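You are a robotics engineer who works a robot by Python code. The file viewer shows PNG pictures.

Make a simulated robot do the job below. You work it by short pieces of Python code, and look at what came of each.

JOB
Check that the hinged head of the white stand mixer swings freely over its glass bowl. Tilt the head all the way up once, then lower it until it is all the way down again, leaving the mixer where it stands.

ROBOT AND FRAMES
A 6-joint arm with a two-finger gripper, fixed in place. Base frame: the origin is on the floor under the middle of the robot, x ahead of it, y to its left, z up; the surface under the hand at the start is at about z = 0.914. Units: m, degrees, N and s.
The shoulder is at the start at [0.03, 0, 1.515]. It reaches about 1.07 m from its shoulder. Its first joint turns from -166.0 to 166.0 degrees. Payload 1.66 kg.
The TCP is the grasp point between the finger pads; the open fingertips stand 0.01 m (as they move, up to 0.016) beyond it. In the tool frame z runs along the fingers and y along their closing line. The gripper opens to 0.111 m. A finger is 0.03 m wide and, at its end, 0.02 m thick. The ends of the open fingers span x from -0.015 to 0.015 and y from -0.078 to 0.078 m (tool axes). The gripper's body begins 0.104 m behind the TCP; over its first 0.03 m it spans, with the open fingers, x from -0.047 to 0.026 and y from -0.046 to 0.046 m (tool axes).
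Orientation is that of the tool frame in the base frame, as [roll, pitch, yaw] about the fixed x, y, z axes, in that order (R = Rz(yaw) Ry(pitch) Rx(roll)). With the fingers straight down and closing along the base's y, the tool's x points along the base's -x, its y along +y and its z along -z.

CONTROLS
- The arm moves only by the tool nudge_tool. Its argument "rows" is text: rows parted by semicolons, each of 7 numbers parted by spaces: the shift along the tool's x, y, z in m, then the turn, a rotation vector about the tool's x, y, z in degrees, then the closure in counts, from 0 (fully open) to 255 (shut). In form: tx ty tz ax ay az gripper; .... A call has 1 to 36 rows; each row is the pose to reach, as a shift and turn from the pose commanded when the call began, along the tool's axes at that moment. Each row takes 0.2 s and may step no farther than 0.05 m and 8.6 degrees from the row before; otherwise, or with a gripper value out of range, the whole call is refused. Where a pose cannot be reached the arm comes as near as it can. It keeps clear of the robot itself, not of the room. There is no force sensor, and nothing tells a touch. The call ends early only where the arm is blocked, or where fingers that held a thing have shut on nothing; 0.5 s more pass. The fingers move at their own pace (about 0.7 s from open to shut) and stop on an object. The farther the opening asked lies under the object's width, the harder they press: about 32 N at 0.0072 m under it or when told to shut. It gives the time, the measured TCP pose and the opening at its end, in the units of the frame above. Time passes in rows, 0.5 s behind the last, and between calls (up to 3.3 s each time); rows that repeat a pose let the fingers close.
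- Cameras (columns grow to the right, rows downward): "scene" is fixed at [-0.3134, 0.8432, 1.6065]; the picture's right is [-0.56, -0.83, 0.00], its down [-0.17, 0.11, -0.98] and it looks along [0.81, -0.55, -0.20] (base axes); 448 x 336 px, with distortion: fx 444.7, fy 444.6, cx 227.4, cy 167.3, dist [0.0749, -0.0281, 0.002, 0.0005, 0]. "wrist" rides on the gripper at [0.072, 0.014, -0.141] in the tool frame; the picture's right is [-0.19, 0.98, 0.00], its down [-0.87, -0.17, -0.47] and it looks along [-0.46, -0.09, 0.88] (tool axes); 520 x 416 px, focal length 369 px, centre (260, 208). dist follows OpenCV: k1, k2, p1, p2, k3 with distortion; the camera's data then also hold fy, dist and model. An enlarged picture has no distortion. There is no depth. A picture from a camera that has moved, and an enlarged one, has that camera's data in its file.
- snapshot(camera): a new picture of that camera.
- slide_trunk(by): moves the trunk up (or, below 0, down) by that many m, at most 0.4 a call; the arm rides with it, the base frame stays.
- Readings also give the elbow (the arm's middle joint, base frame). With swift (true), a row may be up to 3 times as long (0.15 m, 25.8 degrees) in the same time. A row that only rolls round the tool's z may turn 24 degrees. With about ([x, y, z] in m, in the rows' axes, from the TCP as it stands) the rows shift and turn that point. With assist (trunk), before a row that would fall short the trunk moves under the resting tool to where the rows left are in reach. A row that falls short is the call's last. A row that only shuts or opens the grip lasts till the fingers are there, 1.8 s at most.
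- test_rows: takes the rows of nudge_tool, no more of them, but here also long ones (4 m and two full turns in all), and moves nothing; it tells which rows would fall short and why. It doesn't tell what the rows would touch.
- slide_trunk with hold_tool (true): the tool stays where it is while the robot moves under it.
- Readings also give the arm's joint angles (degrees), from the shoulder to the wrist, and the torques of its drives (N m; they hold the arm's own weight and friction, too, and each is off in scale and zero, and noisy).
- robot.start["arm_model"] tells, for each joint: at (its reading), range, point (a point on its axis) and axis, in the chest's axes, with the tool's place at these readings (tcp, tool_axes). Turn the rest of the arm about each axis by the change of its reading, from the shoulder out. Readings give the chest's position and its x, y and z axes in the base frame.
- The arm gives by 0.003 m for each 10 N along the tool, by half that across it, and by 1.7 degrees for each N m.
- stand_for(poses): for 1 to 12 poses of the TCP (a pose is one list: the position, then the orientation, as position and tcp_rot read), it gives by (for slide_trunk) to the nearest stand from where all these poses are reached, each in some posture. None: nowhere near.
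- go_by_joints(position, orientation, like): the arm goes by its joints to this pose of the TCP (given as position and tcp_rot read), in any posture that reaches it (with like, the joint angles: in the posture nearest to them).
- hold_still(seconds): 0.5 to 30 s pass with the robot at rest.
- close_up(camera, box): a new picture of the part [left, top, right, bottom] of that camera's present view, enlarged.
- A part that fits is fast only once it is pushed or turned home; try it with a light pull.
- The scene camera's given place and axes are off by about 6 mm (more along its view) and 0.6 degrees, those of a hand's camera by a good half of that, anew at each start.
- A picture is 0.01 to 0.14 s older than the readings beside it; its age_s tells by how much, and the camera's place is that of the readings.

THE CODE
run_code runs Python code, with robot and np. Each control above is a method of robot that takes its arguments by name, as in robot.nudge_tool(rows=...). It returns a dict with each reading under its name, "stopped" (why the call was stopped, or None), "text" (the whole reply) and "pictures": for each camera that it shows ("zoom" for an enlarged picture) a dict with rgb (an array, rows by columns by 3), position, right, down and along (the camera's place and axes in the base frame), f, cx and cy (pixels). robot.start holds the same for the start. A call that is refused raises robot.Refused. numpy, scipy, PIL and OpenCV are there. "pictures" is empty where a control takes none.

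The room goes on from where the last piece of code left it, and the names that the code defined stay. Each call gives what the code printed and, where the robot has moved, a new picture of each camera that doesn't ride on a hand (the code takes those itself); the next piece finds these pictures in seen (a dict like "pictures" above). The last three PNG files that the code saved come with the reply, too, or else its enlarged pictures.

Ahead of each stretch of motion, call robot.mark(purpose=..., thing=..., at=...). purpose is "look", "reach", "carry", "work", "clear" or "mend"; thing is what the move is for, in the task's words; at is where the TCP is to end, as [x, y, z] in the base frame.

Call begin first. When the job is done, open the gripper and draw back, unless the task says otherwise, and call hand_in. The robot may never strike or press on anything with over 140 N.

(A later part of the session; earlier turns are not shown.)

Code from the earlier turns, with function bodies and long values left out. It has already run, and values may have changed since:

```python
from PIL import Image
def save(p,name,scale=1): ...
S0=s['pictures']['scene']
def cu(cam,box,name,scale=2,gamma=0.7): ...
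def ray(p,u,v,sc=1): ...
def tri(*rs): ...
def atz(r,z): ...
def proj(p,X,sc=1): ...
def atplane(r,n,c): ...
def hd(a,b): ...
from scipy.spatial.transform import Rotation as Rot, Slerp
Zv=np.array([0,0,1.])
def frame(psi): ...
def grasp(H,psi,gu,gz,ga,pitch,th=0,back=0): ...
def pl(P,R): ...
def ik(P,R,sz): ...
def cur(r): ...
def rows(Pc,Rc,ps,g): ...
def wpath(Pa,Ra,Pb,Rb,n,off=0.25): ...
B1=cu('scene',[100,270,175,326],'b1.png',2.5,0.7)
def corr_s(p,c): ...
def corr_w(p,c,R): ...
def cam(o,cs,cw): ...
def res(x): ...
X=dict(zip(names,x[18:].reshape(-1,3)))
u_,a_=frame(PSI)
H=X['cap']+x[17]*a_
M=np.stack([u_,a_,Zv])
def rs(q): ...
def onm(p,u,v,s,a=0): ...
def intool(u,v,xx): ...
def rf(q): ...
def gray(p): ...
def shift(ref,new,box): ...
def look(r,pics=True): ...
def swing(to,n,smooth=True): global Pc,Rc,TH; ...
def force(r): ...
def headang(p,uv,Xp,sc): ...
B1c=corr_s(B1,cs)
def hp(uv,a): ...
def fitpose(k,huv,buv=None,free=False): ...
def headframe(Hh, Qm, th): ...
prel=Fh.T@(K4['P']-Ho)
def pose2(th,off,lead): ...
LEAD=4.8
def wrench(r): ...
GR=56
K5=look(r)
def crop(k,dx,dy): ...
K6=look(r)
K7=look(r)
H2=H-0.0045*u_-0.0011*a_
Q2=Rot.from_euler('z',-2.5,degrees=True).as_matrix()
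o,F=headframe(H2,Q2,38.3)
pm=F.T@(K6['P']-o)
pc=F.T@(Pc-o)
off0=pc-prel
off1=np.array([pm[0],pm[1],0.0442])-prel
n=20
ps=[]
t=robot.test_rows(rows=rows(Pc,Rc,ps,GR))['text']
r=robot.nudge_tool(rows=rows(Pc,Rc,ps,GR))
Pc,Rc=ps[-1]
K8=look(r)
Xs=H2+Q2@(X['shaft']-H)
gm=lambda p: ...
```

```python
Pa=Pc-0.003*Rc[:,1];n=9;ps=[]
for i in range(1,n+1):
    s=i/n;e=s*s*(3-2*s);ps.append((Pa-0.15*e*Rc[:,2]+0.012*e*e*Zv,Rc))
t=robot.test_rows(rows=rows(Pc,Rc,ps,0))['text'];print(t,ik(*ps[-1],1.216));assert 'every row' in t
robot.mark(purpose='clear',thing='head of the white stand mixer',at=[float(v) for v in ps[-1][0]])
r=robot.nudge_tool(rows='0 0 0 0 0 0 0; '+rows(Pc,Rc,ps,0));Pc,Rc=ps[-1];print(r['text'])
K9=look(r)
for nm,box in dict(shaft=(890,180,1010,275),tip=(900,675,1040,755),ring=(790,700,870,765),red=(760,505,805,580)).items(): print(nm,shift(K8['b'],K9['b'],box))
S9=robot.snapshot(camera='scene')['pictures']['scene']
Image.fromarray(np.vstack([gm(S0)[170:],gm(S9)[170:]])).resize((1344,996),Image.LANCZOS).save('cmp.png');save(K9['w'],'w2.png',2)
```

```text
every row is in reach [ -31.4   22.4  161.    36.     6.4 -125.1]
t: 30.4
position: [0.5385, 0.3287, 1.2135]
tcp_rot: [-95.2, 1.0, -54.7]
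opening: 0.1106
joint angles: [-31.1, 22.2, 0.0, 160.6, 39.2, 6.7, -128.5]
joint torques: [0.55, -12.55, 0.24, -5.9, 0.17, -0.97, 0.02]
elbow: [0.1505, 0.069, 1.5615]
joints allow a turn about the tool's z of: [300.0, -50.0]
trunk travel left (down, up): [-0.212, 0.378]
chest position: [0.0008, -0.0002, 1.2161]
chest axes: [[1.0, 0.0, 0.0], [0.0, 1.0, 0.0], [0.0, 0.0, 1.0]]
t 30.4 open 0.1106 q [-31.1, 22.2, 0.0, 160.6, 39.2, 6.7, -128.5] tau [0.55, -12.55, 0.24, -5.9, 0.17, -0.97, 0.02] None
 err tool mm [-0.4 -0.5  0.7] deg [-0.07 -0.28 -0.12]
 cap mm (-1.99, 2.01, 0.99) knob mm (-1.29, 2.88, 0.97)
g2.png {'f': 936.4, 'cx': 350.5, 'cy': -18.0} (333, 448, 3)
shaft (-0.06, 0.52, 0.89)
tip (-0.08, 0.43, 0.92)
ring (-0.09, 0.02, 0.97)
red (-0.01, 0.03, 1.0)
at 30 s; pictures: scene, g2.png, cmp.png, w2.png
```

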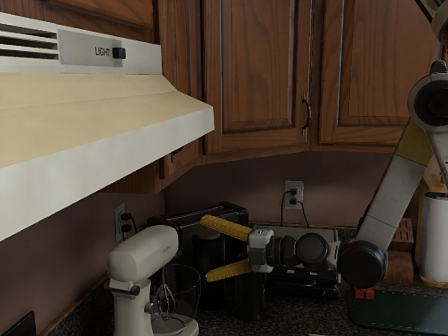

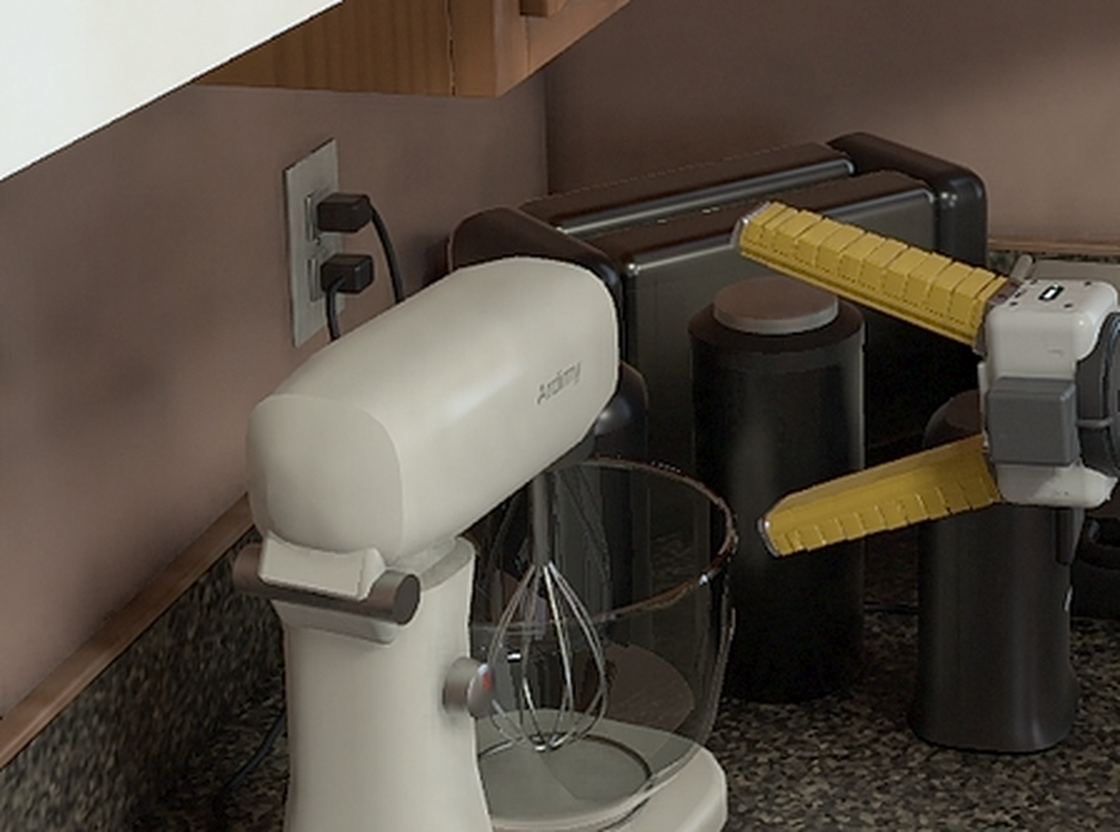

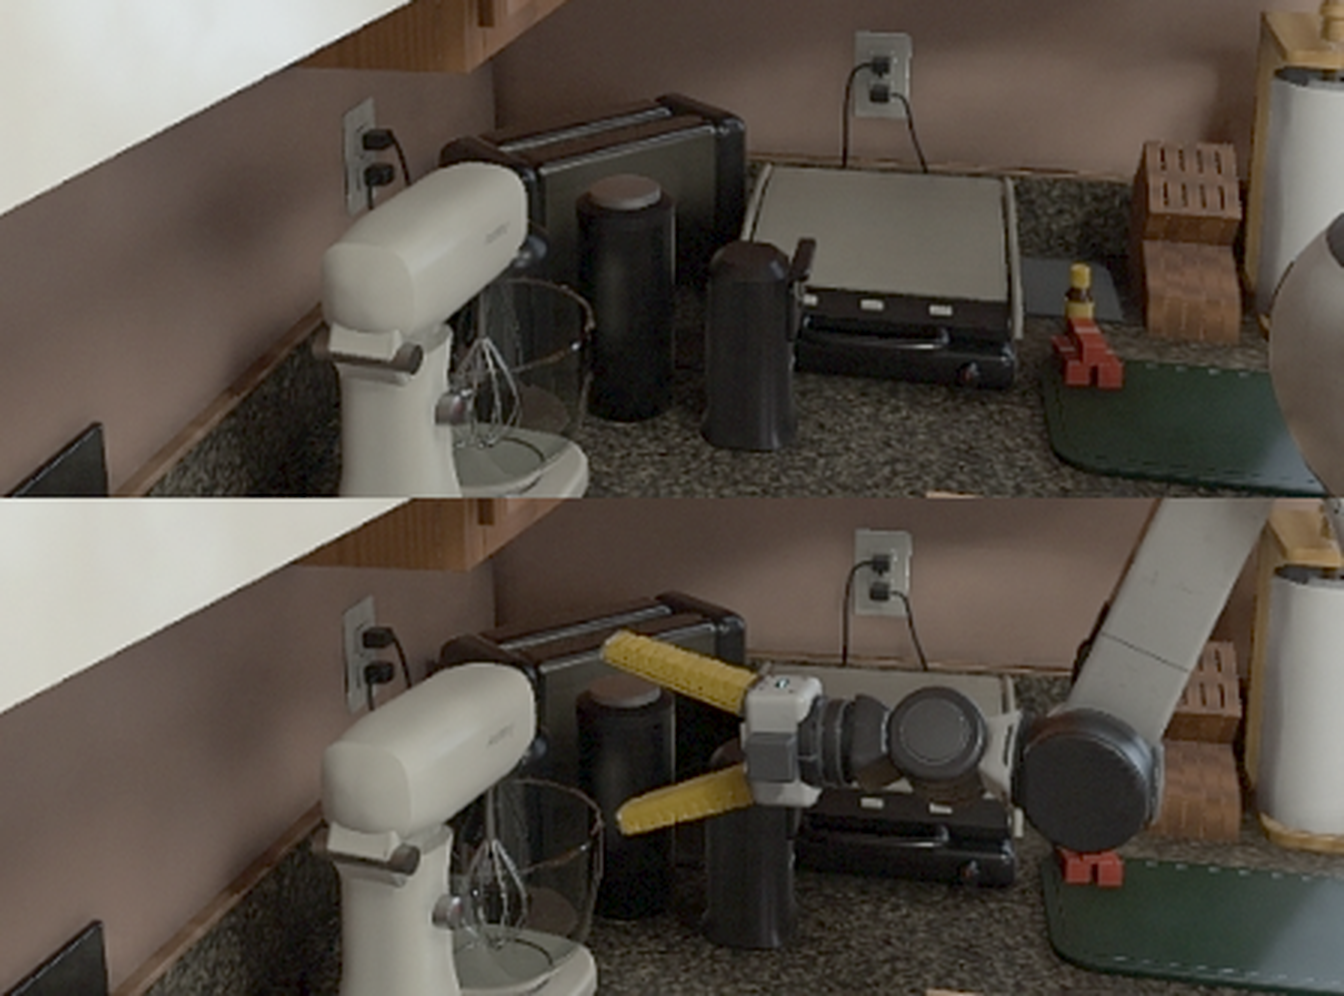

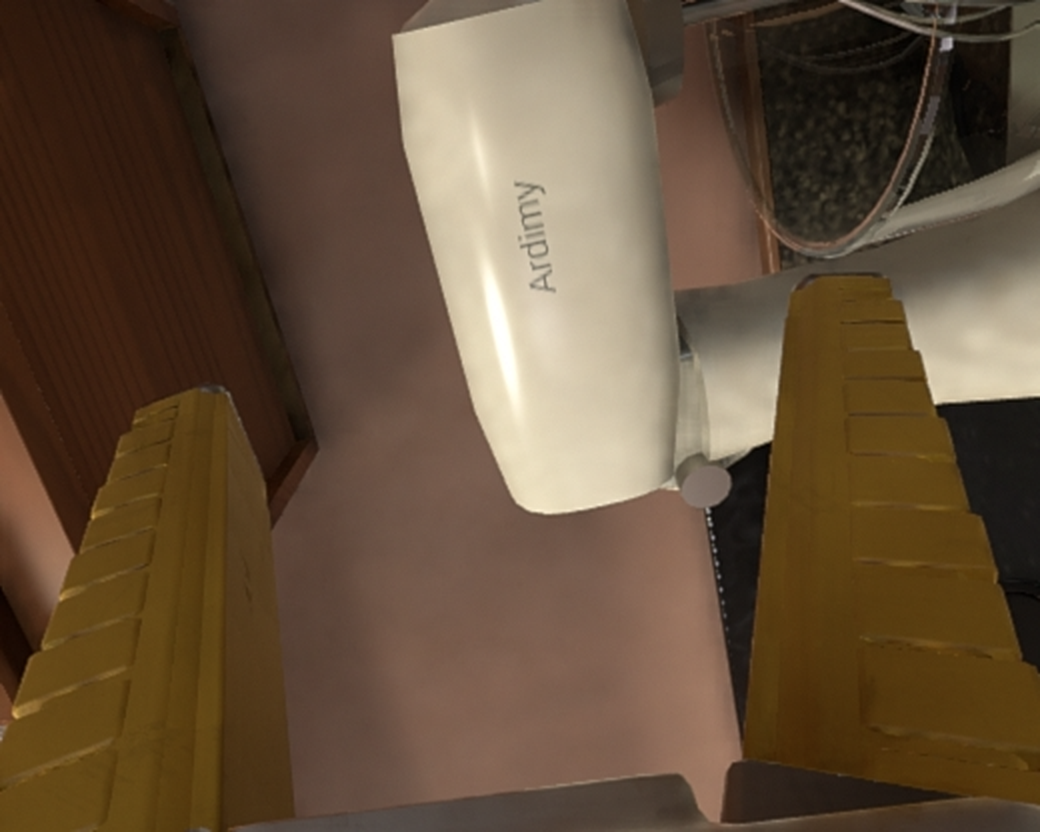

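Request:
hand_in()

```text
Handed in.
```

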